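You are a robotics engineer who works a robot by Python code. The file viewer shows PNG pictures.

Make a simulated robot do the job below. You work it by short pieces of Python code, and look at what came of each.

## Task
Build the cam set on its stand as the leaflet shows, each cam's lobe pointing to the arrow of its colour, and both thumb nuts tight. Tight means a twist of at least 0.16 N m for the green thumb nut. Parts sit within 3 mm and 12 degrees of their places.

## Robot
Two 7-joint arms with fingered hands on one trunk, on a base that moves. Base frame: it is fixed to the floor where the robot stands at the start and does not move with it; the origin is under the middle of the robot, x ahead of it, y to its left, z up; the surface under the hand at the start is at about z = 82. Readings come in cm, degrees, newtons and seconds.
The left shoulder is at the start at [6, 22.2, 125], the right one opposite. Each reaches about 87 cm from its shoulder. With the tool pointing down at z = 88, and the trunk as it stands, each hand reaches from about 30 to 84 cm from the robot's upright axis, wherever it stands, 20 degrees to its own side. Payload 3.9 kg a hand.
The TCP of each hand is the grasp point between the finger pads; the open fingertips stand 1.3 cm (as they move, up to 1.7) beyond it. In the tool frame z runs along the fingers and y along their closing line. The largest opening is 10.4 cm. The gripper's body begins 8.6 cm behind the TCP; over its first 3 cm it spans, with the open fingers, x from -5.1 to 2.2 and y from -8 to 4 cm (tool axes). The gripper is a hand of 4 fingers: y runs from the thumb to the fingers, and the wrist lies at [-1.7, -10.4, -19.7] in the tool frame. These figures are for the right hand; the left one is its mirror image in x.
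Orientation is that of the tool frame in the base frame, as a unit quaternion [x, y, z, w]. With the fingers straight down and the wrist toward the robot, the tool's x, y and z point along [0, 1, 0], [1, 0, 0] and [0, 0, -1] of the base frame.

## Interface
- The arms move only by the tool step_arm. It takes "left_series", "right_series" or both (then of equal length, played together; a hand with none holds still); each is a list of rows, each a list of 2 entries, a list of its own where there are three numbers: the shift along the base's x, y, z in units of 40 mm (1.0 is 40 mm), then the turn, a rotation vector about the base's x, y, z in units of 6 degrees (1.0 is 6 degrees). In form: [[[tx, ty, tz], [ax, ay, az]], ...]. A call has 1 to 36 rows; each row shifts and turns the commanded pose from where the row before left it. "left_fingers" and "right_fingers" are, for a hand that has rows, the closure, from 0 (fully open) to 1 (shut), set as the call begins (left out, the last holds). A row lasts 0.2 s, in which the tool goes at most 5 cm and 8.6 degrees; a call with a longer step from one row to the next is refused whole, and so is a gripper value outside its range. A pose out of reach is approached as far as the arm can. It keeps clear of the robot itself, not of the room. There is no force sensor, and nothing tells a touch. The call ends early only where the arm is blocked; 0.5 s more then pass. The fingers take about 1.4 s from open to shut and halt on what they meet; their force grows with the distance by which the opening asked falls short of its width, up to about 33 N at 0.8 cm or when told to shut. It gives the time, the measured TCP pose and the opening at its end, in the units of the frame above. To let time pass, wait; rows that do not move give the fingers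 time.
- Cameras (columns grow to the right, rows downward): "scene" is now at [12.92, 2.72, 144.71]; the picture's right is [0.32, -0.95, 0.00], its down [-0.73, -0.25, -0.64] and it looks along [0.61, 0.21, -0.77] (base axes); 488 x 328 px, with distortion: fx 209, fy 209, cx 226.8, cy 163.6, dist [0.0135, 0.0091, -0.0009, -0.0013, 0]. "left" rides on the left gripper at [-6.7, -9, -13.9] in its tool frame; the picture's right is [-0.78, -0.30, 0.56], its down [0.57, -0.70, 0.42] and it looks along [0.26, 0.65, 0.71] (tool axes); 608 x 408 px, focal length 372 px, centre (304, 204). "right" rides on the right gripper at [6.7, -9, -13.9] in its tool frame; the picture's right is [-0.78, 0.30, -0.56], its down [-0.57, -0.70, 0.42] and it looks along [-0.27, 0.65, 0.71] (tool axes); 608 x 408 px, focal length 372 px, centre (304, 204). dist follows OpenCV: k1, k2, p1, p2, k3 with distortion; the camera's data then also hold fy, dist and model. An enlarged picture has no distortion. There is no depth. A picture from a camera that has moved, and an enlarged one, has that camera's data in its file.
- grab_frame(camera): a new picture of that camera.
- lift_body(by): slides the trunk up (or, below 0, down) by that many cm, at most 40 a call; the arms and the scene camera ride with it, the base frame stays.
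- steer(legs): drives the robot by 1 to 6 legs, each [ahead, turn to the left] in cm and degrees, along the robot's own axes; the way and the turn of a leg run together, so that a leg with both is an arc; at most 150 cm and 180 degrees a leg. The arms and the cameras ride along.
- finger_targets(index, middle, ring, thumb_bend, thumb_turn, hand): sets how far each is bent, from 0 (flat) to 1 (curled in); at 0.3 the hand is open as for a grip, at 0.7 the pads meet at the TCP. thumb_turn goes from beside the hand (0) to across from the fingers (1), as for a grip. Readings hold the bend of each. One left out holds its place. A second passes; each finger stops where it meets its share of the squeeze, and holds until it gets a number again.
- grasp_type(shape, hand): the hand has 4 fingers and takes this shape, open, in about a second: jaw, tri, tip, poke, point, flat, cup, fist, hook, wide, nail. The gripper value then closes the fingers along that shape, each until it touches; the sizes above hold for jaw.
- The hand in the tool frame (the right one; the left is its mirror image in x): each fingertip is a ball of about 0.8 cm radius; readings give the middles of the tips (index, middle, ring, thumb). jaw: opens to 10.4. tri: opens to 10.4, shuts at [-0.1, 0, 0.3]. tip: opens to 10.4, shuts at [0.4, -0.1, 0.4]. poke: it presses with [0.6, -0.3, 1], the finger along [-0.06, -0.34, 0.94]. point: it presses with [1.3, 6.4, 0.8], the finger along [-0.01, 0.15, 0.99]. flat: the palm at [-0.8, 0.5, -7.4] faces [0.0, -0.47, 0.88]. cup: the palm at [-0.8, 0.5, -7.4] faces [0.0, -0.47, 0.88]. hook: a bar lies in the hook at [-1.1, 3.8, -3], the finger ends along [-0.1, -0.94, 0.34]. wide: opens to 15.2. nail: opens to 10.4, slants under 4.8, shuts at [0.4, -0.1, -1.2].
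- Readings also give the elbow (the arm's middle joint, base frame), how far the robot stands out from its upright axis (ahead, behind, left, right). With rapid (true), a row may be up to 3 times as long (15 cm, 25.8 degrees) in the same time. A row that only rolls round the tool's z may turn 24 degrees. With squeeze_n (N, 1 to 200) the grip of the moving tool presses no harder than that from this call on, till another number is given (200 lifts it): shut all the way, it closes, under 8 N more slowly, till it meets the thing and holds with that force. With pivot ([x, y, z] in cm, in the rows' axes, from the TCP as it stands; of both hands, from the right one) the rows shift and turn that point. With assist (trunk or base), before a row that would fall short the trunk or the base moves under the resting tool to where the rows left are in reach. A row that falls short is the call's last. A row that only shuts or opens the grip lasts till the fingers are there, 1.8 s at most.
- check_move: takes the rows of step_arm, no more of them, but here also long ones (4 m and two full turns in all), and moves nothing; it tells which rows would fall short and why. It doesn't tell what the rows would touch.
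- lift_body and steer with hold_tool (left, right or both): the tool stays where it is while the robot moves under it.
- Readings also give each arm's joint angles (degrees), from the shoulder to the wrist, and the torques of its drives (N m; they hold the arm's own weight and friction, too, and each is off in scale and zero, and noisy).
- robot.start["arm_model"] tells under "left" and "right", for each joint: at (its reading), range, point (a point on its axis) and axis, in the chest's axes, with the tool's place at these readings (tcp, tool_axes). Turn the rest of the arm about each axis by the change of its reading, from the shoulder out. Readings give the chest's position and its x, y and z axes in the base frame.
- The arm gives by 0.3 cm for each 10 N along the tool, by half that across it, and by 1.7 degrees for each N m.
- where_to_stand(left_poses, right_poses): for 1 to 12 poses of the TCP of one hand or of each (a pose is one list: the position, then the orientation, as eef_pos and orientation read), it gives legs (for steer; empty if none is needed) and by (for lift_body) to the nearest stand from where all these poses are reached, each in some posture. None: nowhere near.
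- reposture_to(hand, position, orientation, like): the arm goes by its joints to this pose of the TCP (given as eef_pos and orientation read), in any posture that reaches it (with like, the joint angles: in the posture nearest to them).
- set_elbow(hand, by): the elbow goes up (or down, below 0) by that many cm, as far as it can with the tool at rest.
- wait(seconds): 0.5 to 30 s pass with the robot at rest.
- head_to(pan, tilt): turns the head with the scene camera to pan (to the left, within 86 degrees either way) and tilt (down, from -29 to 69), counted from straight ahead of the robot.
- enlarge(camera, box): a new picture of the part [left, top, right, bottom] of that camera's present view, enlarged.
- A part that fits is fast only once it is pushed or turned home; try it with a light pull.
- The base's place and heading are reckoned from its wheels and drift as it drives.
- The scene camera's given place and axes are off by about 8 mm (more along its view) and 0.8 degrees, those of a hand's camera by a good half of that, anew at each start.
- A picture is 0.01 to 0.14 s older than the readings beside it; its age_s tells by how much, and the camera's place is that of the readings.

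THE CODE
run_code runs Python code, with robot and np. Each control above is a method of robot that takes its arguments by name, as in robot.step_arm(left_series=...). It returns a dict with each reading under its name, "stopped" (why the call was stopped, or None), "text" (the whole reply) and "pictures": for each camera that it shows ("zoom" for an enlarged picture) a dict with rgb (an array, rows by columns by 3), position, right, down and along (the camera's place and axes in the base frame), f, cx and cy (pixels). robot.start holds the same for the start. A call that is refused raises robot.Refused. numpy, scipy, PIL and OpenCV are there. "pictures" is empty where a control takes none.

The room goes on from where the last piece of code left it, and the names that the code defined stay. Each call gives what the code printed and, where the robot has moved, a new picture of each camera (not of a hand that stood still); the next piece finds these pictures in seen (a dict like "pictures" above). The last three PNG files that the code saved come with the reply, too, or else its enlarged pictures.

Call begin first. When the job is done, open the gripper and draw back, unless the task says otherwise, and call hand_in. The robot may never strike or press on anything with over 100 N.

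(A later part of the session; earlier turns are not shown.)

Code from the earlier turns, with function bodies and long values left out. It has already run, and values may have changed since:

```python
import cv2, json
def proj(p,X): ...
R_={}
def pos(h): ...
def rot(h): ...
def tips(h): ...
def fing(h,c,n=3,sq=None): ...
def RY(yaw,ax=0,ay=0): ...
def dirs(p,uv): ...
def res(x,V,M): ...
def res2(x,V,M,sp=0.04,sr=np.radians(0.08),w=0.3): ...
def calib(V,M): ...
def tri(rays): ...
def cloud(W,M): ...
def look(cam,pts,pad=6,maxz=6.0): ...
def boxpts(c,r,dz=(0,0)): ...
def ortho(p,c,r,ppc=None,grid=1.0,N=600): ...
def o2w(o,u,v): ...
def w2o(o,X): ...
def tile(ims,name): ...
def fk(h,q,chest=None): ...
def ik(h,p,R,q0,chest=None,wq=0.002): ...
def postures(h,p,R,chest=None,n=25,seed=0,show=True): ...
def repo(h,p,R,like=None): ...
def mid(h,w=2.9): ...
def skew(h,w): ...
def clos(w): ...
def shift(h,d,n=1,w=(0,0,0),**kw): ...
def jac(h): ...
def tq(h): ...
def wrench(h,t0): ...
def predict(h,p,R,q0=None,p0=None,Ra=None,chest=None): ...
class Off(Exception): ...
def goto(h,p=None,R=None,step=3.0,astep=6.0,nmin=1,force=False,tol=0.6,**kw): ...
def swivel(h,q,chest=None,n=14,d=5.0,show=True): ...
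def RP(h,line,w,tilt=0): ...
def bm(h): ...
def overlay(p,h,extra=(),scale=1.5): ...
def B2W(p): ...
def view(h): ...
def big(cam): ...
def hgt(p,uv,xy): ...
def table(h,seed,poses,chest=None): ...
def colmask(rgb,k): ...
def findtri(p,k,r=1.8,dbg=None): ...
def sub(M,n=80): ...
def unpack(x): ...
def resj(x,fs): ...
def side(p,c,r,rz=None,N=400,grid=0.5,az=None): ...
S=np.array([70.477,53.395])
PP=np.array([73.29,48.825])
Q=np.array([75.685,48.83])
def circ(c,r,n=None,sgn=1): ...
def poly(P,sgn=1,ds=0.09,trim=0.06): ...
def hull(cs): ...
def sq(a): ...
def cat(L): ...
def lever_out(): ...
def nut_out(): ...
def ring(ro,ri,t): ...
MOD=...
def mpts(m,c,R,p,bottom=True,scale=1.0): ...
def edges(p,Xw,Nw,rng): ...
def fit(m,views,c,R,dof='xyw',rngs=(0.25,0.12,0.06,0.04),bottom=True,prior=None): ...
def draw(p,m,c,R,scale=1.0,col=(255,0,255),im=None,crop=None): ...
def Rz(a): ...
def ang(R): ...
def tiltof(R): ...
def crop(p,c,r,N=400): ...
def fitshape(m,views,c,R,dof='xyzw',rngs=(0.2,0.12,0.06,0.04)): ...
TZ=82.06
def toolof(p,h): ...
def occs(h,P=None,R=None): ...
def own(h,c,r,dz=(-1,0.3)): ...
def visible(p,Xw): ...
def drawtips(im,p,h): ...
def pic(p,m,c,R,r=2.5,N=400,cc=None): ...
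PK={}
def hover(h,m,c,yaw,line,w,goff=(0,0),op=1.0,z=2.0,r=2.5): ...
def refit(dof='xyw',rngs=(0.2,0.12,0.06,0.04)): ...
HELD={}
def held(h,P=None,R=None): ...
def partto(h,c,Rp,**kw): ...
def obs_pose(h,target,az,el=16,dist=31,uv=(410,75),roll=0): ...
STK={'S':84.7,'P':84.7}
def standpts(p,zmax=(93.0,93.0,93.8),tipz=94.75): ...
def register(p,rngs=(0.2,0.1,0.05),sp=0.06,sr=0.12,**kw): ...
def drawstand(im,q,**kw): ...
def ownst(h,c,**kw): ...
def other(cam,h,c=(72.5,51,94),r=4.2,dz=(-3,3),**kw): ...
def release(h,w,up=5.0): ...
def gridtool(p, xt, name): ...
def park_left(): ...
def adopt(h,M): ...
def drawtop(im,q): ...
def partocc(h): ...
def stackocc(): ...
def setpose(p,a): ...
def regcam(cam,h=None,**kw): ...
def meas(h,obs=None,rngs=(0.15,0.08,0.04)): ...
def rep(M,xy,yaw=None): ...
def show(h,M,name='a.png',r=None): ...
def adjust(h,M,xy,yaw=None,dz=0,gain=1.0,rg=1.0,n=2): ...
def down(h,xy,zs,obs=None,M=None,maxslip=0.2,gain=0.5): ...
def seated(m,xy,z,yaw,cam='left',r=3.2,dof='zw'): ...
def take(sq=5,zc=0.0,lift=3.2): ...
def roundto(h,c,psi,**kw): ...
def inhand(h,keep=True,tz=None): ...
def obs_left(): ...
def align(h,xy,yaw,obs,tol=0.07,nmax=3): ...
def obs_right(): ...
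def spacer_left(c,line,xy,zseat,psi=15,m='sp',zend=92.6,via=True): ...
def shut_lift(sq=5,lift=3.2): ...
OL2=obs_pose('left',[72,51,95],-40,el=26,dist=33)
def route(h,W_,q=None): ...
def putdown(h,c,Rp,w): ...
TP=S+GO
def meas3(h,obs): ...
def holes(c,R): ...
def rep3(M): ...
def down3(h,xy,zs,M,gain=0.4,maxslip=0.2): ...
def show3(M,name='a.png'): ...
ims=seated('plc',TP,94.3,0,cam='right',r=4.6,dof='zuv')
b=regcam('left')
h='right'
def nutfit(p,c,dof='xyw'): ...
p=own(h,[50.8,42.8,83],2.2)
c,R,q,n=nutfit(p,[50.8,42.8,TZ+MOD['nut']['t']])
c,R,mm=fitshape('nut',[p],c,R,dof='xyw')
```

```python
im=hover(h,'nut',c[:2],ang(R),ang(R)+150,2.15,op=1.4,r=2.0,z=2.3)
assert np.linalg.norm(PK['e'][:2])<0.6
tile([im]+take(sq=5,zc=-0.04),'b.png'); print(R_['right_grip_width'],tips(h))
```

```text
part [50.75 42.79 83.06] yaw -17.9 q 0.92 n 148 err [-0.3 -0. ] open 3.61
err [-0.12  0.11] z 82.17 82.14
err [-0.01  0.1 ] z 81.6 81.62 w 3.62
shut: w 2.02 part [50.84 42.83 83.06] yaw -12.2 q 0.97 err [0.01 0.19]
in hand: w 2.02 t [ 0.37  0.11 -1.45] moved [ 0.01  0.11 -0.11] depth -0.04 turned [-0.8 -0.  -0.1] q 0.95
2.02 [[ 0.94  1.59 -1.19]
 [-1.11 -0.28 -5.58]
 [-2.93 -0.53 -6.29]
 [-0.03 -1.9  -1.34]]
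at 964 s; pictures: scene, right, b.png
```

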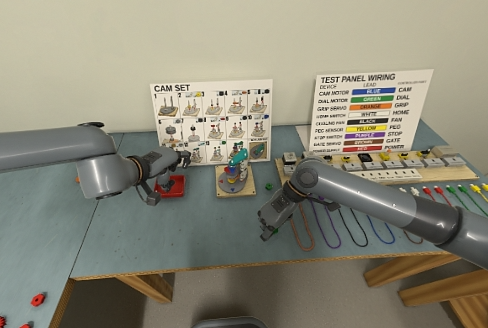

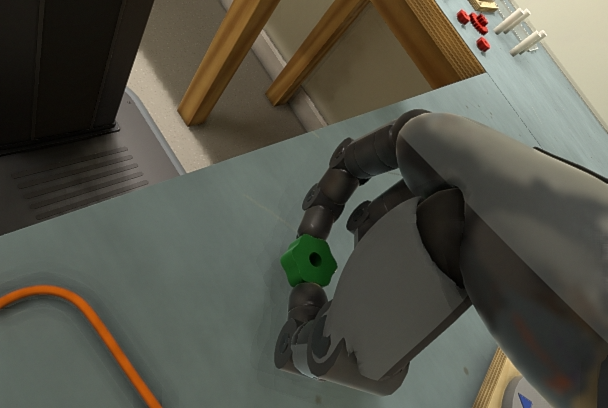

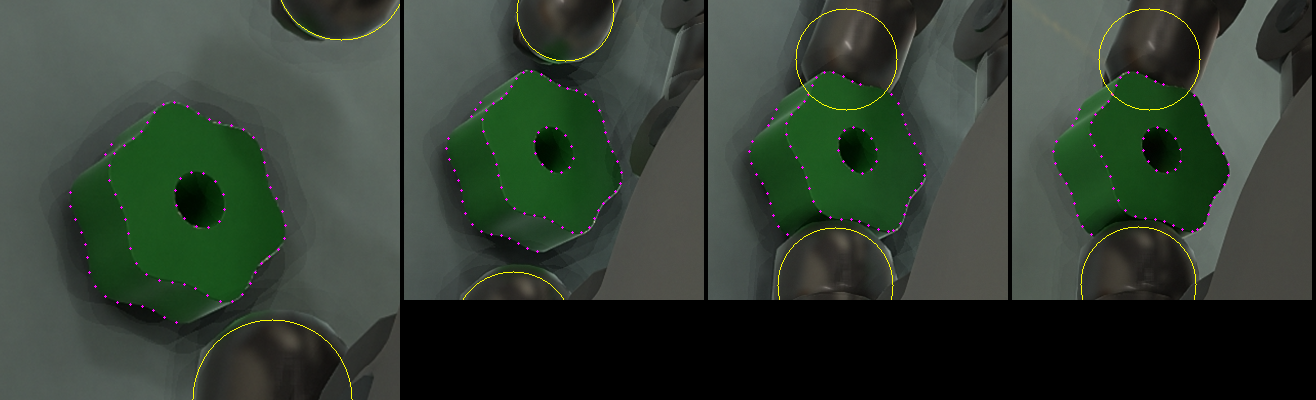

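```python
goto(h,pos(h)+[2,0,14],RY(105),step=2.5)
roundto(h,[64,48,100],85,step=2.5); roundto(h,[*S,94.95+1.0+1.8],80,step=2); roundto(h,[*S,94.95+1.0+0.45],80,step=.5)
STK['extra']=STK['extra']+[(np.r_[S+(PP-S)*f,93.9],1.0+0.5*f) for f in (0.25,0.5,0.75)]+[(np.r_[Q[:2],93.9],0.9)]
M,ok=align(h,S,None,'left',tol=0.06); show(h,M); print(ok,R_['right_grip_width'],M['a']['reg'],M['b']['reg'])
```

```text
top 96.82 off [-0.3  -0.35] yaw -51.3 tilt [ 0.1 -0. ] obs [-1.4 -0.4] q 0.87 gap 0.00 | slip [-0.3  -0.3   0.45] [-0.   0.1 -0.6] q 0.95
observer fit doubtful
False 2.04 shift [ 0.05 -0.07] n 56 q 0.64 shift [ 0.04 -0.05] n 90 q 0.57
at 970 s; pictures: scene, right, a.png
```

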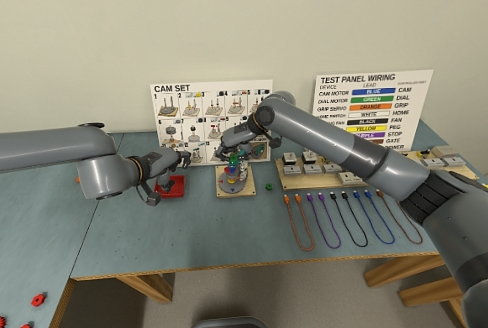

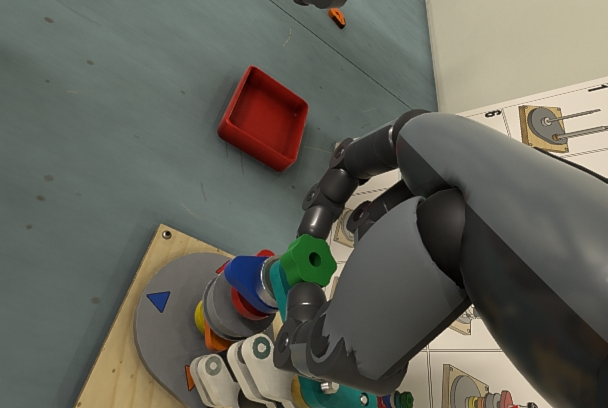

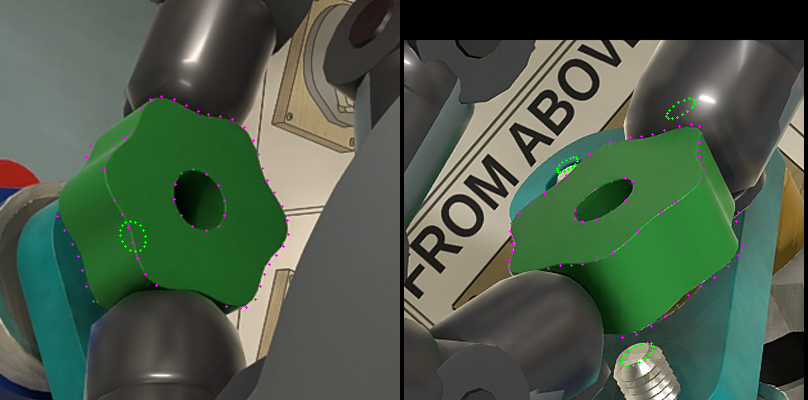

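```python
print(pos(h),M['a']['P'],M['ca'],M['c1'],M['c'],HELD[h]['t'],tips(h))
def balls(q,im,h,P=None,R=None):
    im=np.ascontiguousarray(im).copy(); P=pos(h) if P is None else P; R=rot(h) if R is None else R
    for T in tips(h)[[0,3]]:
        X=P+R.apply(T); uv=proj(q,X); r=0.8*q['f']/((X-q['position'])@q['along'])
        cv2.circle(im,(int(uv[0]),int(uv[1])),int(r),(255,255,0),1)
    return im
ims=[]
for v in M['V']:
    q=crop(v,M['c'],2.6,600); ims.append(balls(q,drawtop(draw(q,'nut',M['ca'],M['Ra']),q),h))
tile(ims,'a.png')
tile([drawtop(M['a']['rgb'],M['a']),drawtop(M['b']['rgb'],M['b'])],'b.png')
```

```text
[70.77 53.17 95.07] [70.74309303 53.12835863 95.02662585] [70.4677615  53.34901904 96.37390635] [70.34588882 53.22979492 96.54312801] [70.17273104 53.04602136 96.82200151] [ 0.30400736  0.19522697 -1.34503872] [[ 0.94  1.59 -1.19]
 [-1.11 -0.28 -5.58]
 [-2.93 -0.53 -6.29]
 [ 0.08 -1.85 -1.37]]
at 970 s; pictures: a.png, b.png
```

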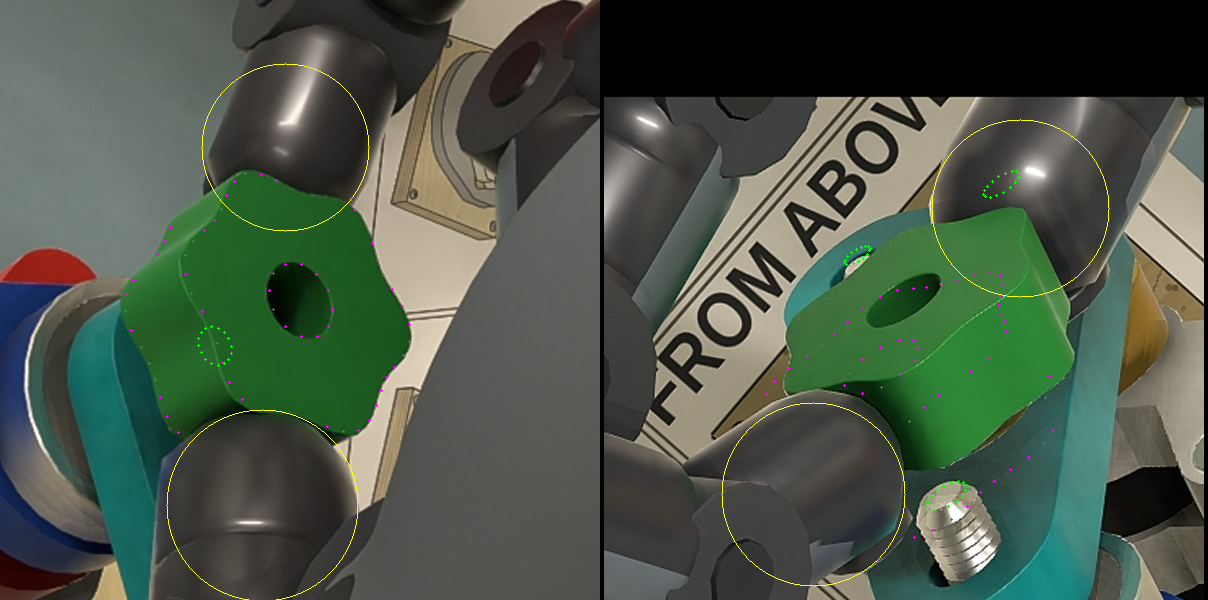

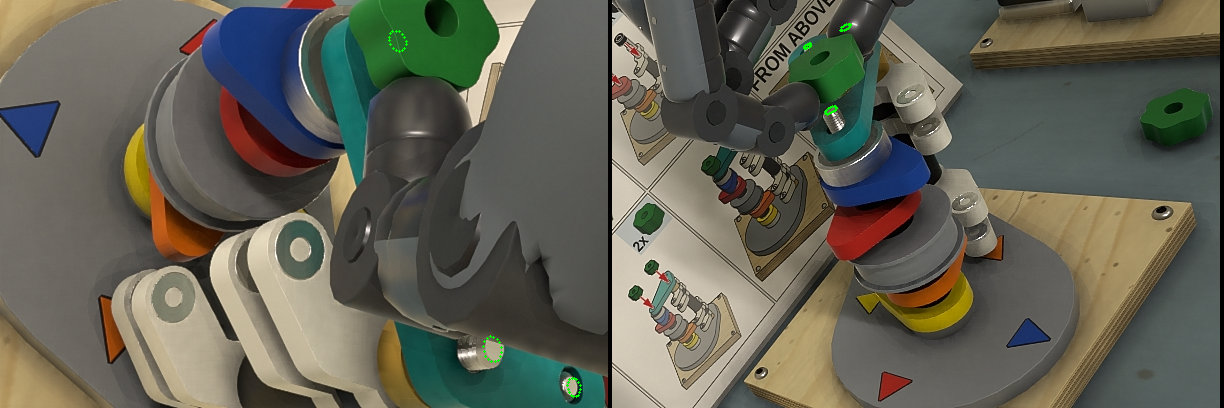

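```python
def densify(X,N_,k=3):
    return X,N_
c,R,mm=fitshape('nut',M['V'],M['c'],M['R'],dof='xyzuvw'); print(tiltof(R))
pz=look('left',boxpts(M['c']-[0,0,0.8],1.3,(-1,1))); ps=look('scene',boxpts(M['c'],2))
pn=look('left',boxpts([67.7,40.0,82.7],1.6,(-1,1)))
tile([pz,pn],'a.png'); tile([ps],'b.png')
print(M['b']['position'])
```

```text
c [70.168 53.044 96.817] yaw -51.0 t 0.966 dOut -0.022 dHole -0.011 bottom 95.851 q 0.97
[-1.04833903 -0.42620606]
[ 49.34820665  69.95312484 109.41253625]
at 970 s; pictures: a.png, b.png
```

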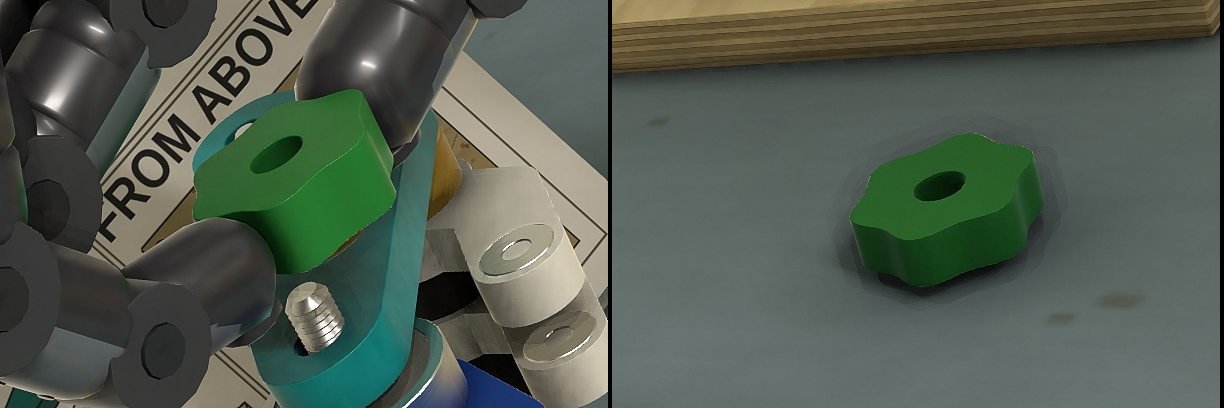

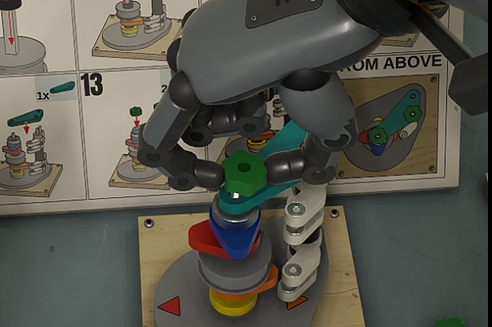

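```python
MOD['nut']=mm; M['c']=c; M['R']=R; adopt(h,M); print(HELD[h]['t'])
pl=setpose(look('left',boxpts([67.7,40.0,82.7],1.8,(-1,1))),M['b']); pl['occ']=[]
bs=regcam('scene',h); ps=setpose(look('scene',boxpts([67.7,40.0,82.7],2)),bs); ps['occ']=[]
best=max((fit('nut',[pl],[67.7+dx,40.0+dy,83.45],Rz(y),'xyw',rngs=(0.4,0.25,0.12,0.06)) for y in (0,20,40) for dx in (-.5,0,.5) for dy in (-.5,0,.5)),key=lambda r:r[2]*r[3]); print(best[0],ang(best[1]),best[2])
b2=max((fit('nut',[ps],best[0]+[dx,dy,0],best[1],'xy',rngs=(0.4,0.25,0.12)) for dx in (-.3,0,.3) for dy in (-.3,0,.3)),key=lambda r:r[2]*r[3]); print(b2[0],b2[2])
d1=best[0]-pl['position']; d2=b2[0]-ps['position']
print(tri([(pl['position'],d1/np.linalg.norm(d1)),(ps['position'],d2/np.linalg.norm(d2))]))
N2=best[0].copy(); N2yaw=ang(best[1])
tile([draw(crop(pl,best[0],2,400),'nut',best[0],best[1]),draw(crop(ps,b2[0],2,400),'nut',b2[0],b2[1])],'a.png')
```

```text
[ 0.54644717 -0.14772557 -1.79554173]
[67.88485883 40.44585696 83.45      ] -22.359077498740422 1.0
[67.87199206 40.34663392 83.45      ] 0.7074829931972789
(array([67.96231615, 40.31253285, 83.32891244]), array([0.00733244, 0.00733244]))
at 970 s; pictures: a.png
```

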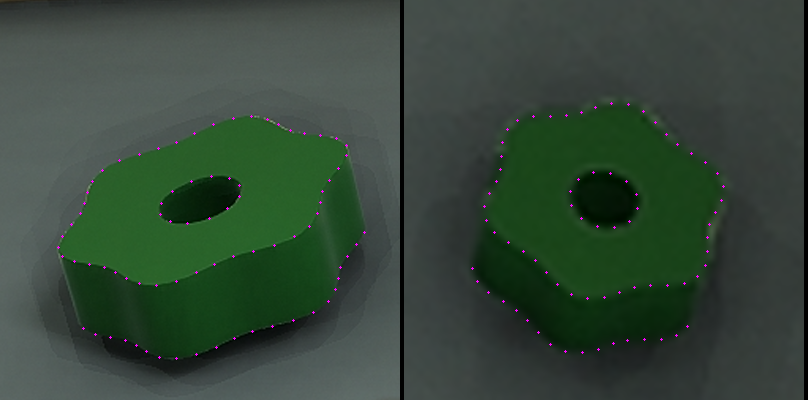

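```python
NH=1.33
M,ok=align(h,S,None,'left',tol=0.05); show(h,M); print(ok,R_['right_grip_width'],M['a']['reg'],M['b']['reg'],HELD[h]['t'],tq(h))
```

```text
top 96.82 off [-0.31 -0.35] yaw -51.1 tilt [ 0.1 -0.2] obs [-1.2 -0.5] q 0.99 gap 0.01 | slip [ 0.   -0.    0.01] [-0.2  1.2 -0.1] q 0.97
top 96.86 off [-0.06 -0.09] yaw -51.1 tilt [0.2 0.1] obs [-1.1  0. ] q 0.95 gap 0.04 | slip [ 0.03  0.04 -0.09] [ 0.2 -0.1  0.1] q 0.98
top 96.84 off [-0.07 -0.07] yaw -51.2 tilt [0.7 0.3] obs [-0.6 -0.1] q 0.95 gap 0.03 | slip [-0.01 -0.01  0.03] [-0.3  0.1 -0.1] q 0.97
top 96.82 off [-0.02  0.09] yaw -51.0 tilt [0.4 0. ] obs [-0.6 -0. ] q 0.96 gap 0.08 | slip [0.04 0.02 0.03] [ 0.3 -0.1  0.1] q 0.97
True 2.04 shift [-0.07 -0.04] n 59 q 0.61 shift [ 0.04 -0.05] n 87 q 0.60 [ 0.52720721 -0.11911289 -1.74324806] [17.53  4.16  8.8   4.14 -0.41  0.61  0.04]
at 971 s; pictures: scene, right, a.png
```

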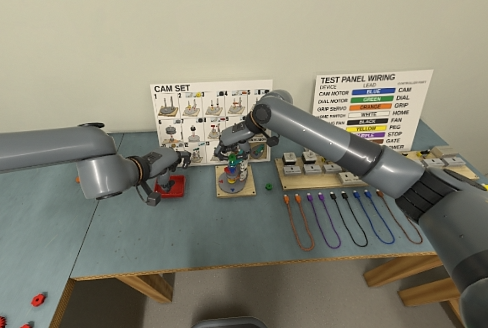

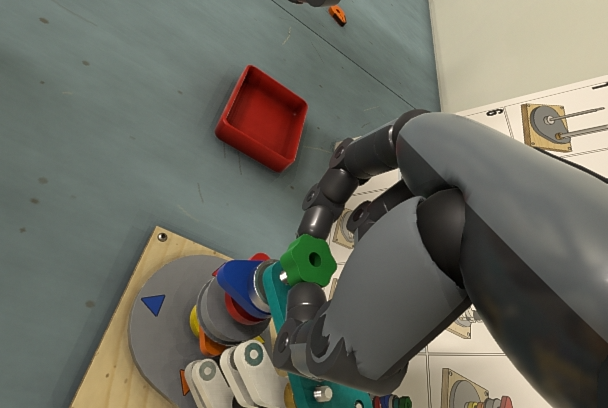

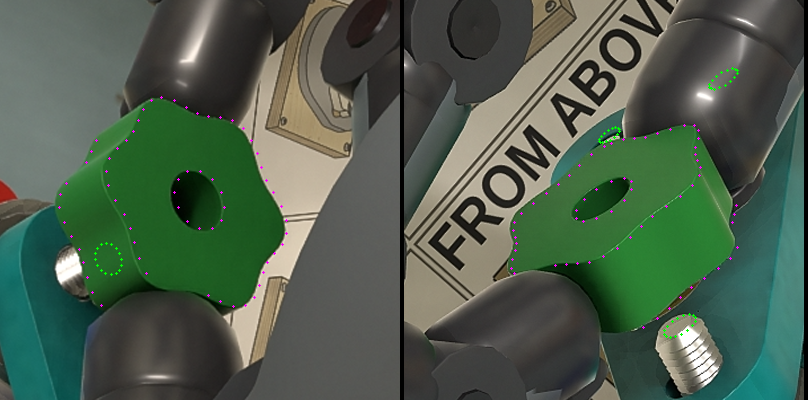

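```python
def hyaw(h): return (ang(rot(h))-90+180)%360-180
def turn(h,dy,d=(0,0,0),t=None,astep=7.5,**kw):
    t=HELD[h]['t'] if t is None else t
    n=max(1,int(np.ceil(abs(dy)/astep)))
    return shift(h,d,n,(0,0,dy),pivot=[float(x) for x in rot(h).apply(t)],**kw)
LOG=[]
def note(M):
    LOG.append((hyaw(h),M['c'].copy(),held(h)[0],tq(h)))
    print('hy %.1f'%hyaw(h),'kin',(held(h)[0]-np.r_[S,0]).round(2),'cam',(M['c']-np.r_[S,0]).round(2),'qo %.2f gap %.2f'%(M['qo'],M['gap']),'tilt',tiltof(M['R']).round(1),'tq',tq(h)[3:],'q',np.round(R_['right_joint angles']))
for dy in (45,-40,-40,-40,-25):
    turn(h,dy); M=meas(h,'left'); note(M)
show(h,M)
```

```text
hy 125.2 kin [3.000e-02 4.000e-02 9.681e+01] cam [6.000e-02 5.000e-02 9.687e+01] qo 0.90 gap 0.02 tilt [ 0.4 -0.4] tq [4.11 0.06 0.08 0.09] q [ 62.  29. -48.  68. 100. -91. -81.]
hy 84.7 kin [8.00e-02 1.10e-01 9.68e+01] cam [4.000e-02 7.000e-02 9.686e+01] qo 0.93 gap 0.02 tilt [-0.  -0.6] tq [ 4.33 -0.31  0.59 -0.03] q [ 51.  42. -48.  92.  87. -66. -37.]
hy 44.6 kin [6.00e-02 1.30e-01 9.68e+01] cam [1.000e-02 8.000e-02 9.684e+01] qo 0.97 gap 0.05 tilt [0.4 0. ] tq [ 4.92 -0.81  0.67 -0.06] q [ 43.  46. -52. 108.  50. -59.  19.]
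hy 4.9 kin [-4.000e-02  1.700e-01  9.688e+01] cam [-0.13  0.19 96.95] qo 0.95 gap 0.03 tilt [ 0.6 -0.4] tq [ 5.4  -1.31  0.32  0.04] q [ 39.  37. -53. 110.  20. -80.  62.]
hy -19.8 kin [-1.00e-02  1.40e-01  9.68e+01] cam [-4.000e-02  2.000e-01  9.692e+01] qo 0.95 gap 0.03 tilt [-0.1 -0.1] tq [ 5.74 -1.34  0.13  0.04] q [ 40.  27. -54. 104.  11. -97.  82.]
at 979 s; pictures: scene, right, a.png
```

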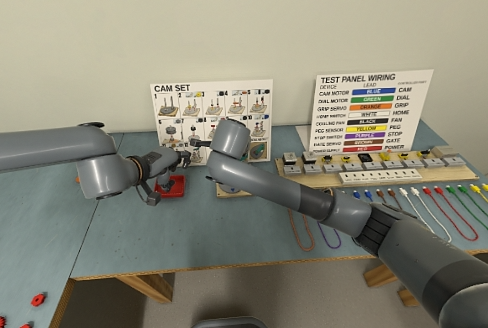

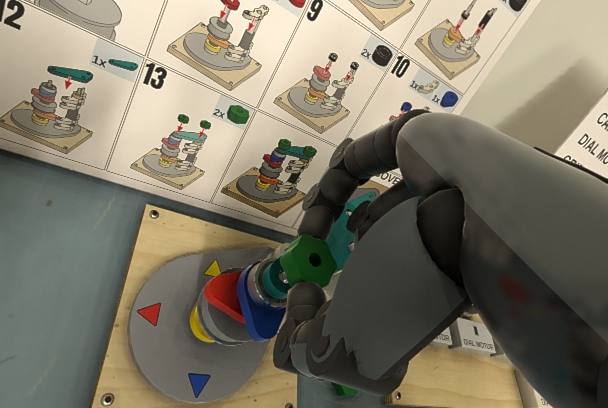

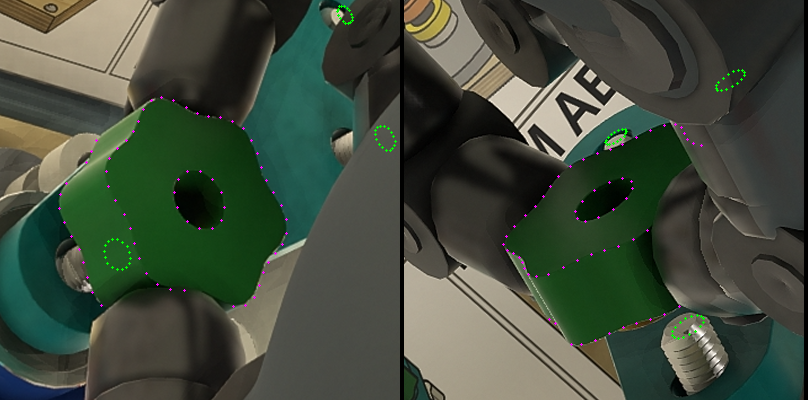

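```python
np.set_printoptions(suppress=True)
turn(h,145,(0,-0.05,0)); M=meas(h,'left'); note(M)
M=down(h,S,[96.5,96.35],obs='left',M=M,gain=0.6,maxslip=0.15); note(M)
M=down(h,S,[96.15],obs='left',M=M,gain=0.5,maxslip=0.15); note(M)
show(h,M)
```

```text
hy 124.9 kin [ 0.06  0.07 96.92] cam [ 0.14  0.05 96.81] qo 0.89 gap 0.05 tilt [ 1.6 -1.5] tq [4.07 0.   0.2  0.07] q [ 63.  30. -50.  68. 102. -90. -81.]
top 96.40 off [0.06 0.08] yaw -5.1 tilt [ 1.6 -1.3] obs [ 1.4 -1.3] q 0.93 gap 0.03 | slip [ 0.06  0.03 -0.13] [1.6 1.5 1.4] q 0.96
top 96.34 off [-0.02 -0.08] yaw -5.0 tilt [ 1.5 -1.2] obs [ 1.3 -1.8] q 0.93 gap 0.05 | slip [ 0.08  0.04 -0.1 ] [1.6 1.5 1.5] q 0.95
hy 124.9 kin [-0.18 -0.13 96.4 ] cam [-0.02 -0.08 96.34] qo 0.93 gap 0.05 tilt [ 1.5 -1.2] tq [4.05 0.2  0.11 0.08] q [ 63.  30. -51.  68. 102. -89. -81.]
top 96.10 off [-0.04  0.1 ] yaw -5.2 tilt [0.6 0.1] obs [0.6 1. ] q 0.91 gap 0.01 | slip [ 0.06  0.1  -0.2 ] [0.1 0.4 1.4] q 0.98
hy 124.9 kin [-0.15 -0.05 96.22] cam [-0.04  0.1  96.1 ] qo 0.91 gap 0.01 tilt [0.6 0.1] tq [4.12 0.   0.02 0.07] q [ 63.  30. -51.  68. 102. -88. -82.]
at 986 s; pictures: scene, right, a.png
```

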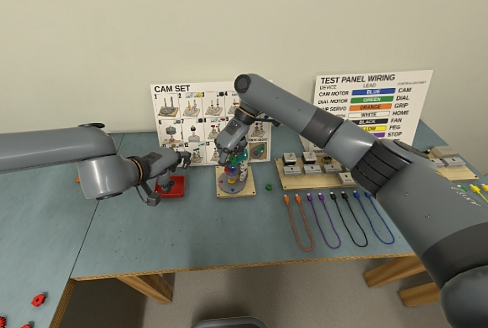

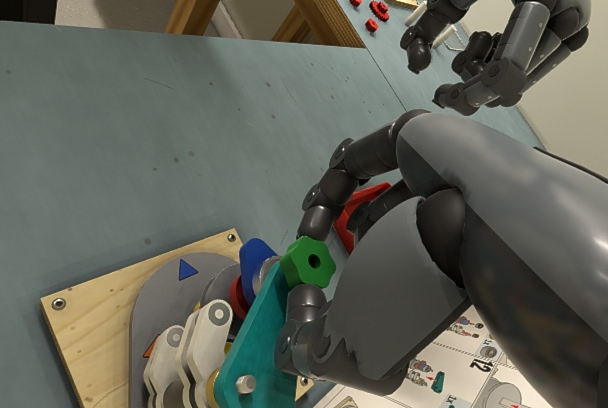

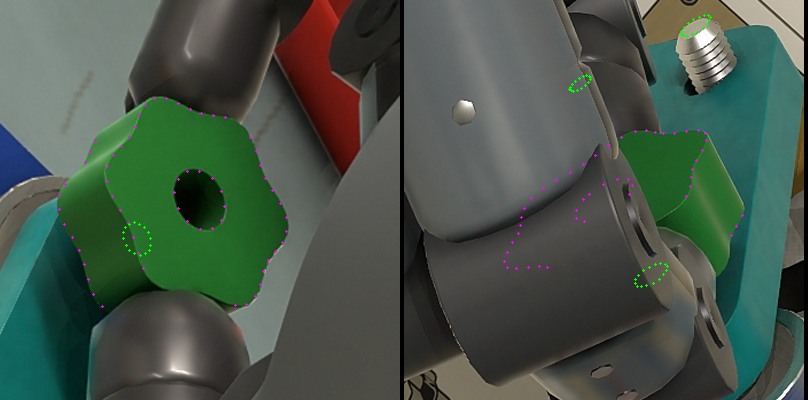

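```python
adopt(h,M)
for k in range(2):
    shift(h,[0,0,-0.13],1); M=meas(h,'left'); note(M); print('   slip',M['slip'].round(2),M['turn'].round(1),tips(h)[[0,3]].tolist(),tq(h)[:3])
show(h,M)
```

```text
hy 124.9 kin [-0.09  0.06 96.02] cam [-0.01  0.02 96.06] qo 0.91 gap 0.04 tilt [0.6 0.2] tq [3.63 0.01 0.05 0.06] q [ 63.  30. -51.  68. 102. -88. -82.]
   slip [ 0.01 -0.02  0.03] [0.  0.1 0. ] [[0.89, 1.52, -1.2], [0.01, -1.86, -1.34]] [20.26  4.28  7.83]
hy 124.9 kin [ 0.07  0.14 95.89] cam [ 0.03  0.05 96.07] qo 0.89 gap 0.01 tilt [0.4 0.1] tq [ 3.14 -0.03  0.01 -0.05] q [ 63.  30. -52.  67. 102. -88. -82.]
   slip [-0.02 -0.08  0.18] [ 0.  -0.1  0.3] [[0.89, 1.52, -1.2], [0.19, -1.9, -1.31]] [19.2   3.3   6.73]
at 987 s; pictures: scene, a.png
```

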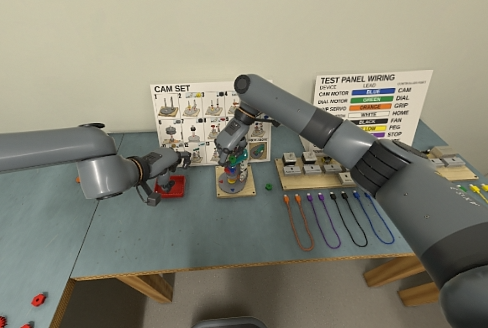

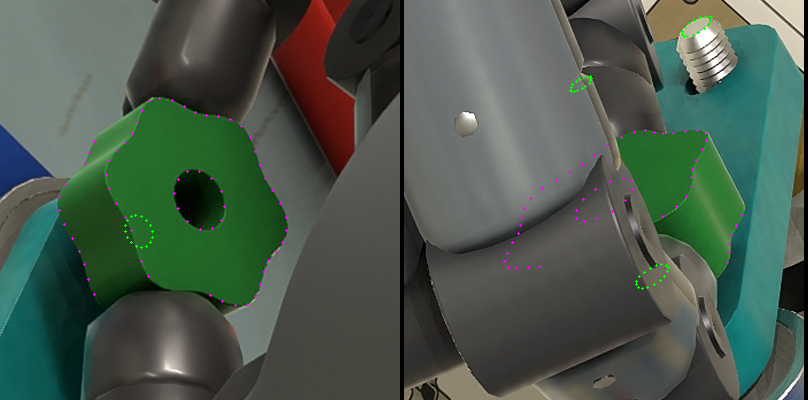

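```python
def note2(M):
    note(M); print('   nut yaw %.1f'%ang(M['R']),'slip',M['slip'].round(2),M['turn'].round(1),'w',R_[h+'_grip_width'],tips(h)[[0,3]].tolist())
for dy in (-45,-45,-50):
    turn(h,dy,(0,-0.02,-0.015)); M=meas(h,'left'); note2(M)
show(h,M)
```

```text
hy 79.9 kin [ 0.03  0.09 95.95] cam [ 0.06  0.03 96.1 ] qo 0.99 gap 0.05 tilt [0.6 0.1] tq [4.66 0.08 0.34 0.15] q [ 51.  44. -52.  95.  86. -61. -31.]
   nut yaw -46.7 slip [-0.   -0.05  0.18] [-0.7 -0.2  3.4] w 1.96 [[0.87, 1.45, -1.32], [-0.05, -2.01, -1.26]]
hy 34.8 kin [ 0.02  0.04 95.84] cam [ 0.06  0.01 96.02] qo 0.95 gap 0.00 tilt [1.1 0. ] tq [ 5.54 -0.62  0.54  0.08] q [ 42.  46. -55. 110.  41. -60.  33.]
   nut yaw -90.6 slip [-0.03 -0.04  0.24] [-1.   1.   4.4] w 1.97 [[0.88, 1.54, -1.18], [-0.05, -2.01, -1.26]]
hy -14.8 kin [ 0.03  0.   95.77] cam [-0.09  0.11 96.04] qo 0.71 gap 0.01 tilt [-7.   1.8] tq [ 6.19 -0.86  0.44  0.08] q [ 40.  30. -56. 105.  13. -92.  80.]
   nut yaw -144.9 slip [-0.17  0.09  0.32] [-2.8 -6.7 -0.4] w 1.98 [[0.91, 1.56, -1.14], [0.05, -1.88, -1.25]]
at 992 s; pictures: scene, right, a.png
```

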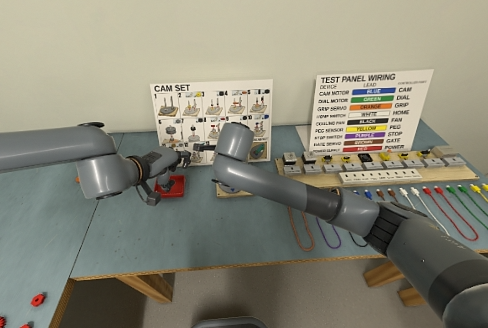

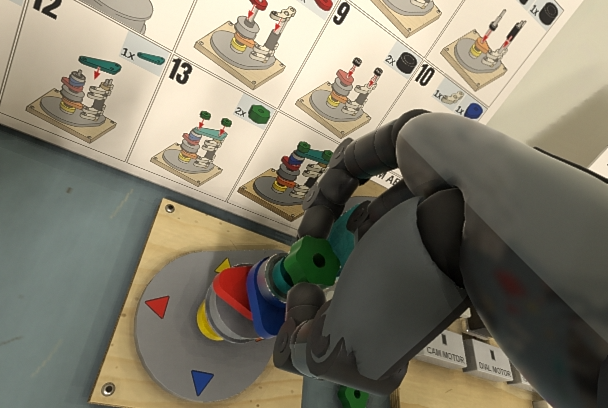

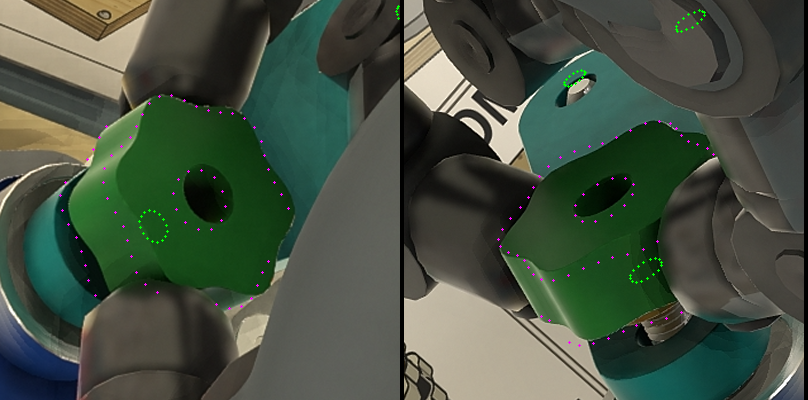

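```python
def nutm(xy,z0,cams=('left','right'),y0=None,full=True,B=None):
    V=[]
    for cam in cams:
        b=regcam(cam,h) if B is None or cam not in B else B[cam]
        p=setpose(look(cam,boxpts([*xy,z0],2.0,(-1.6,.5))),b); p['occ']=occs(h); V.append(p)
    ys=(0,15,30,45) if y0 is None else (y0-10,y0,y0+10)
    out=[]
    c,R,q,n=max((fit('nut',V[:1],[*xy,z0+dz],Rz(y),'zw',rngs=(0.2,0.12,0.06)) for y in ys for dz in (-0.15,0.1)),key=lambda r:r[2]*r[3])
    r=dict(c0=c,R0=R,q0=q,V=V)
    c1,R1,q1,n=fit('nut',V[:1],c,R,'xyzuvw' if False else 'zuvw',rngs=(0.08,0.04))
    c2,R2,q2,n=fit('nut',V,c,R,'xyzuvw',rngs=(0.2,0.12,0.06,0.04))
    r.update(c=c2,R=R2,q=q2)
    print('nut: z %.2f yaw %.1f q %.2f | joint'%(c[2],ang(R),q),(c2-np.r_[xy,0]).round(2),'yaw %.1f'%ang(R2),'tilt',tiltof(R2).round(1),'q %.2f'%q2)
    return r
def shown(N,name='a.png',r=2.0):
    tile([balls(q,drawtop(draw(q,'nut',N['c'],N['R']),q),h) for q in [crop(v,N['c']-[0,0,.4],r,450) for v in N['V']]],name)
N=nutm(S,96.0); shown(N)
```

```text
nut: z 96.02 yaw -12.7 q 0.59 | joint [ 0.05 -0.02 96.  ] yaw -17.8 tilt [-0.7 -0.6] q 0.87
at 992 s; pictures: a.png
```

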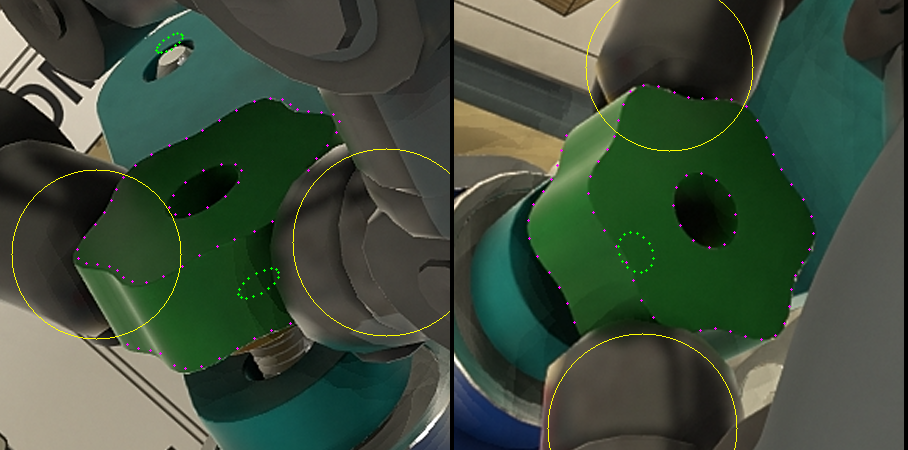

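```python
t0=tq(h); print(pos(h),t0)
shift(h,[0,0,0.2],2); print(pos(h),tq(h)); N=nutm(S,96.0)
shift(h,[0,0,0.2],2); print(pos(h),tq(h)); N=nutm(S,96.05); shown(N)
```

```text
[70.49 52.98 94.22] [14.18 -0.61  6.58  6.19 -0.86  0.44  0.08]
[70.49 52.95 94.27] [15.37  0.56  7.31  5.97 -1.06  0.48  0.02]
nut: z 96.06 yaw 45.8 q 0.61 | joint [ 0.05  0.02 96.06] yaw 42.0 tilt [-0.2 -0.4] q 0.95
[70.5  52.88 94.5 ] [16.22  0.94  8.02  6.95 -1.56  0.52  0.04]
nut: z 96.06 yaw -12.9 q 0.57 | joint [ 0.09 -0.06 96.02] yaw -18.0 tilt [-0.9 -0.4] q 0.85
at 993 s; pictures: scene, a.png
```

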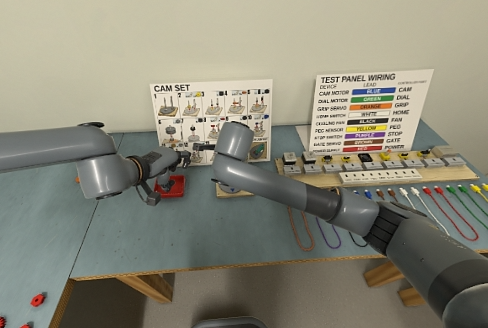

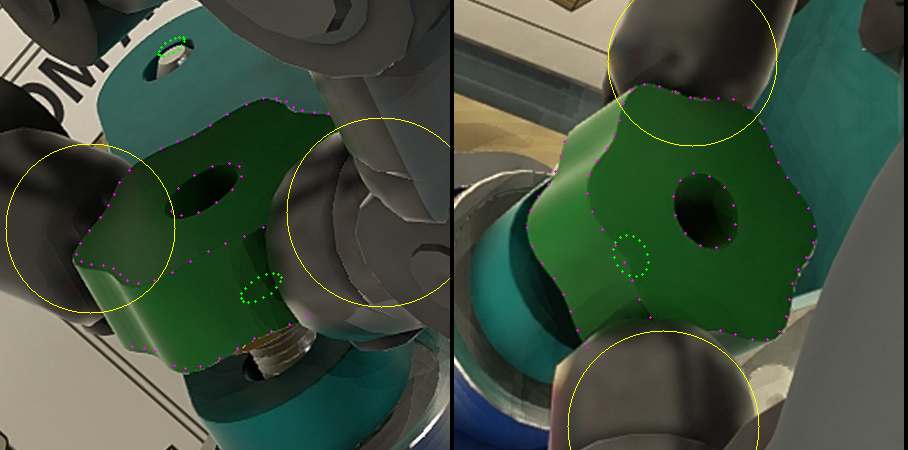

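```python
TN=np.array([0.52,-0.13,-1.62])   # nut top centre in the tool frame while turning
def piv(h): return pos(h)+rot(h).apply(TN)
def swing(h,xy,z,psi,astep=7.5,gain=1.0):
    """turn the hand about the stud to heading psi, keeping it upright and the pinch on the axis"""
    Rt=RY(psi); dy=psi-hyaw(h); n=max(1,int(np.ceil(abs(dy)/astep)))
    w=np.degrees((Rt*(Rz(dy)*rot(h)).inv()).as_rotvec())*0.5; w[2]=dy
    d=(np.r_[xy,z]-piv(h))*gain
    if abs(dy)>20: w[:2]=0
    return shift(h,d,n,w,pivot=[float(x) for x in rot(h).apply(TN)])
def stat(tag=''):
    print(tag,'hy %.1f'%hyaw(h),'piv',(piv(h)-np.r_[XY,0]).round(2),'tilt',np.degrees(rot(h).apply([0,0,-1])[:2]).round(1),'w',R_[h+'_grip_width'],'tips',tips(h)[[0,3]].round(2).tolist(),'tq',tq(h)[3:])
XY=S
swing(h,S,96.02,-37); stat('end'); N=nutm(S,96.0)
fing(h,clos(3.5),4); stat('open'); N=nutm(S,96.0)
swing(h,S,96.02,90); stat('back'); N=nutm(S,96.0); shown(N)
```

```text
end hy -37.4 piv [ 0.01  0.12 96.06] tilt [-0.9  0.3] w 1.94 tips [[0.91, 1.56, -1.14], [0.05, -1.88, -1.25]] tq [ 7.02 -1.43  0.22  0.05]
nut: z 96.13 yaw 35.1 q 0.78 | joint [ 0.02  0.02 96.07] yaw 20.5 tilt [-0.2 -0.7] q 0.91
open hy -37.3 piv [ 0.01  0.28 96.09] tilt [-1.   0.4] w 3.58 tips [[0.84, 2.39, -1.22], [0.01, -2.73, -1.29]] tq [ 6.05 -1.32  0.05  0.02]
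nut: z 96.01 yaw 28.0 q 0.68 | joint [ 0.07  0.   96.05] yaw 20.6 tilt [-0.1 -0.1] q 0.91
back hy 89.9 piv [-0.   -0.22 96.19] tilt [-0.1 -0.9] w 3.58 tips [[0.84, 2.39, -1.22], [0.01, -2.73, -1.29]] tq [ 3.8  -0.26  0.52  0.08]
nut: z 96.06 yaw 18.8 q 0.65 | joint [ 0.02  0.04 96.06] yaw 20.3 tilt [-0.4  0.2] q 0.97
at 1000 s; pictures: scene, right, a.png
```

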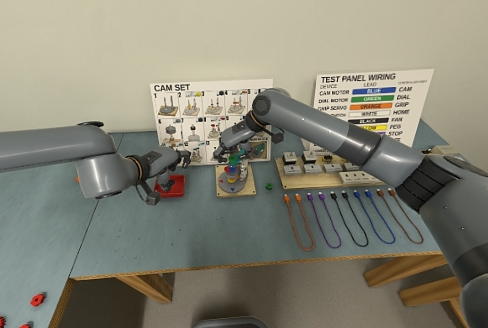

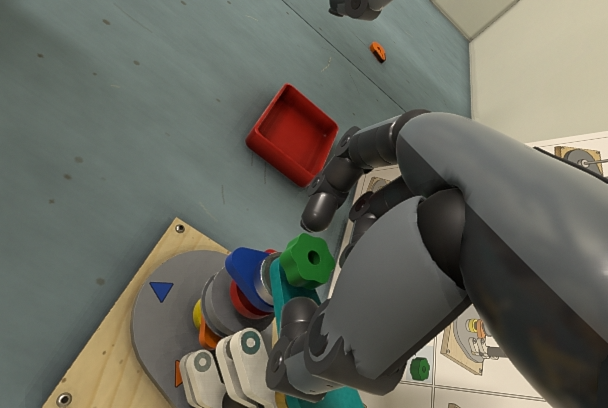

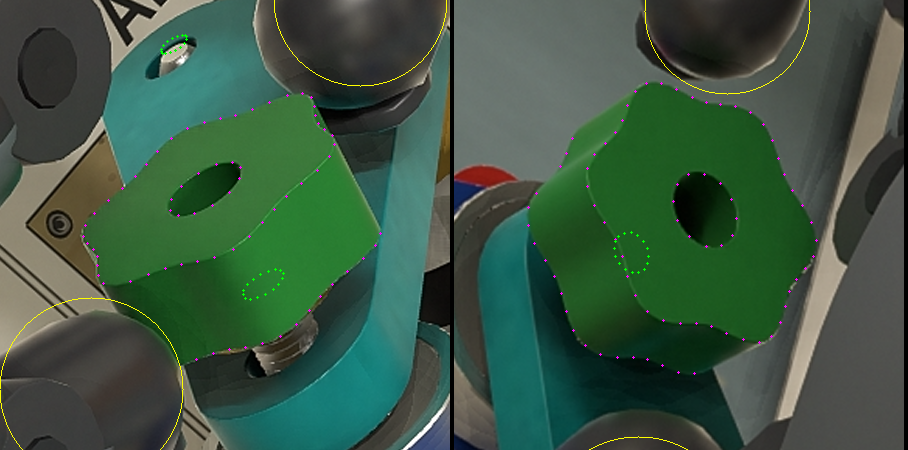

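```python
BL=regcam('left',h)
def nutq(xy,z0,y0=None):
    """fixed watching camera plus own camera"""
    p=setpose(look('left',boxpts([*xy,z0],2.0,(-1.6,.5))),BL); p['occ']=occs(h)
    ys=(0,15,30,45) if y0 is None else (y0-12,y0,y0+12)
    c,R,q,n=max((fit('nut',[p],[*xy,z0+dz],Rz(y),'yzw',rngs=(0.2,0.12,0.06,0.04)) for y in ys for dz in (-0.12,0.08)),key=lambda r:r[2]*r[3])
    return c,ang(R)%60,q,p
def wrap60(a): return (a+30)%60-30
def stroke(xy,z,psi0,psi1,sq=6,dz=-0.04):
    swing(h,xy,z,psi0,gain=0.7)
    fing(h,1.0,1,sq=sq); fing(h,1.0,3); stat(' shut')
    swing(h,xy,z+dz/2,(psi0+psi1)/2); swing(h,xy,z+dz,psi1); stat(' end ')
    fing(h,clos(3.5),4)
    swing(h,xy,z+dz,psi0)
c,y,q,p=nutq(S,96.05); print(c.round(3),y,q); NZ=96.05; NY=y; Z0=c[2]
for k in range(2):
    psi0=90+wrap60(NY+30-19-90)
    stroke(S,NZ,psi0,max(psi0-125,-38))
    c,y,q,p=nutq(S,NZ); print('stroke',k,'z %.3f'%c[2],'dy %.2f'%(c[1]-S[1]),'yaw %.1f q %.2f'%(y,q)); NZ=c[2]-Z0+96.05; NY=y
N=nutm(S,NZ); shown(N)
```

```text
[70.477 53.454 96.073] 20.632986671031627 0.9712230215827338
 shut hy 91.9 piv [-0.11 -0.03 96.05] tilt [-0.2 -0.5] w 2.01 tips [[0.92, 1.56, -1.15], [0.0, -1.93, -1.32]] tq [ 3.05 -0.56  0.37 -0.03]
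 end  hy -33.4 piv [ 0.03 -0.16 96.15] tilt [-0.7  0.3] w 1.85 tips [[0.88, 1.47, -1.19], [-0.01, -2.0, -1.33]] tq [ 5.24 -1.23 -0.04  0.04]
stroke 0 z 96.044 dy 0.08 yaw 35.3 q 0.98
 shut hy 106.2 piv [ 0.04  0.03 95.83] tilt [ 0.1 -0.1] w 1.93 tips [[1.0, 1.57, -1.21], [0.22, -1.91, -1.38]] tq [ 3.05 -0.45  0.29 -0.03]
 end  hy -19.2 piv [-0.06 -0.07 95.91] tilt [-0.2 -0.1] w 1.86 tips [[0.89, 1.47, -1.21], [0.08, -1.88, -1.34]] tq [ 4.57 -1.53 -0.82 -0.03]
stroke 1 z 96.016 dy 0.04 yaw 29.3 q 0.99
nut: z 95.99 yaw 27.1 q 0.66 | joint [ 0.03  0.03 95.99] yaw 29.3 tilt [-0.3  0.1] q 0.98
at 1027 s; pictures: scene, right, a.png
```

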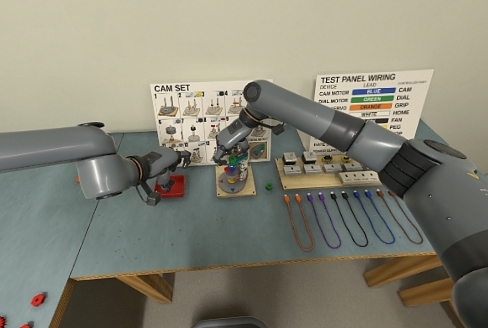

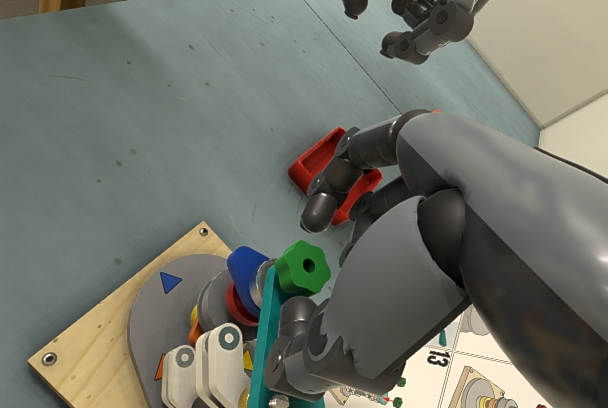

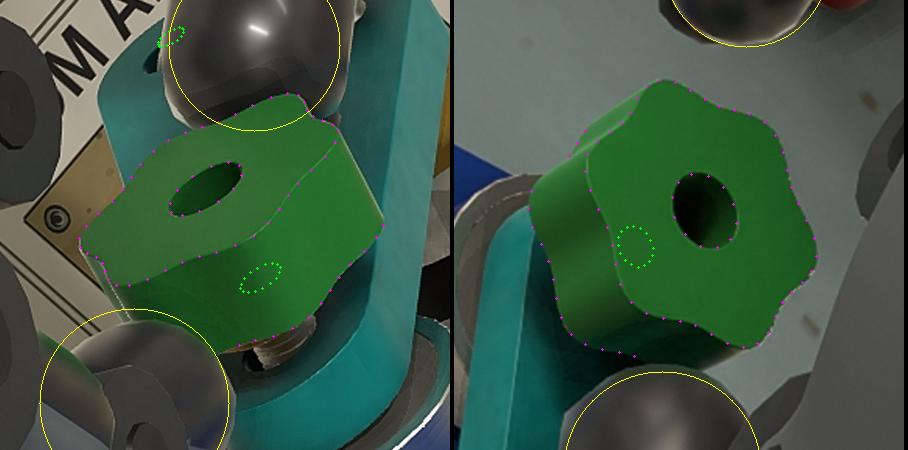

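```python
def run(xy,nmax,zstop,mid_=68,psi1=-38,sq=6):
    global NZ,NY
    for k in range(nmax):
        psi0=mid_+wrap60(NY+30-19-mid_)
        swing(h,xy,NZ,psi0,gain=0.7)
        if abs(piv(h)[2]-NZ)>0.12 or np.linalg.norm(piv(h)[:2]-xy)>0.15: swing(h,xy,NZ,psi0,gain=0.6)
        fing(h,1.0,1,sq=sq); fing(h,1.0,3); w0=R_[h+'_grip_width']
        swing(h,xy,NZ-0.015,(psi0+psi1)/2); swing(h,xy,NZ-0.03,psi1); w1=R_[h+'_grip_width']; t1=tq(h)[3:]
        fing(h,clos(3.5),4); swing(h,xy,NZ,mid_+15)
        c,y,q,p=nutq(xy,NZ); z=c[2]-Z0+96.05
        lag=wrap60(y-(NY+psi1-psi0))
        print('psi0 %.0f w %.2f %.2f tq %s | z %.3f (%.3f) yaw %.1f lag %.0f q %.2f'%(psi0,w0,w1,t1,z,z-NZ,y,lag,q))
        dz=z-NZ; NZ=z; NY=y
        if q<0.7 or z<zstop or dz>-0.005: break
run(S,6,95.7)
N=nutm(S,NZ); shown(N)
```

```text
psi0 40 w 2.01 1.90 tq [ 5.02 -1.51  0.12  0.07] | z 95.964 (-0.029) yaw 21.8 lag 11 q 0.97
psi0 93 w 1.95 1.96 tq [ 4.99 -0.77 -0.35 -0.06] | z 95.929 (-0.035) yaw 10.8 lag -0 q 0.98
psi0 82 w 1.88 1.93 tq [ 3.79 -0.69 -0.96 -0.1 ] | z 95.899 (-0.029) yaw 15.3 lag 4 q 0.97
psi0 86 w 1.93 2.00 tq [ 3.21 -0.74 -0.71 -0.05] | z 95.865 (-0.035) yaw 22.7 lag 12 q 0.94
psi0 94 w 2.00 1.96 tq [ 3.56 -0.93 -0.48 -0.07] | z 95.863 (-0.002) yaw 11.1 lag 0 q 0.99
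nut: z 95.84 yaw 11.5 q 0.72 | joint [ 0.04  0.02 95.84] yaw 11.5 tilt [-0.5  0.1] q 0.98
at 1094 s; pictures: scene, right, a.png
```

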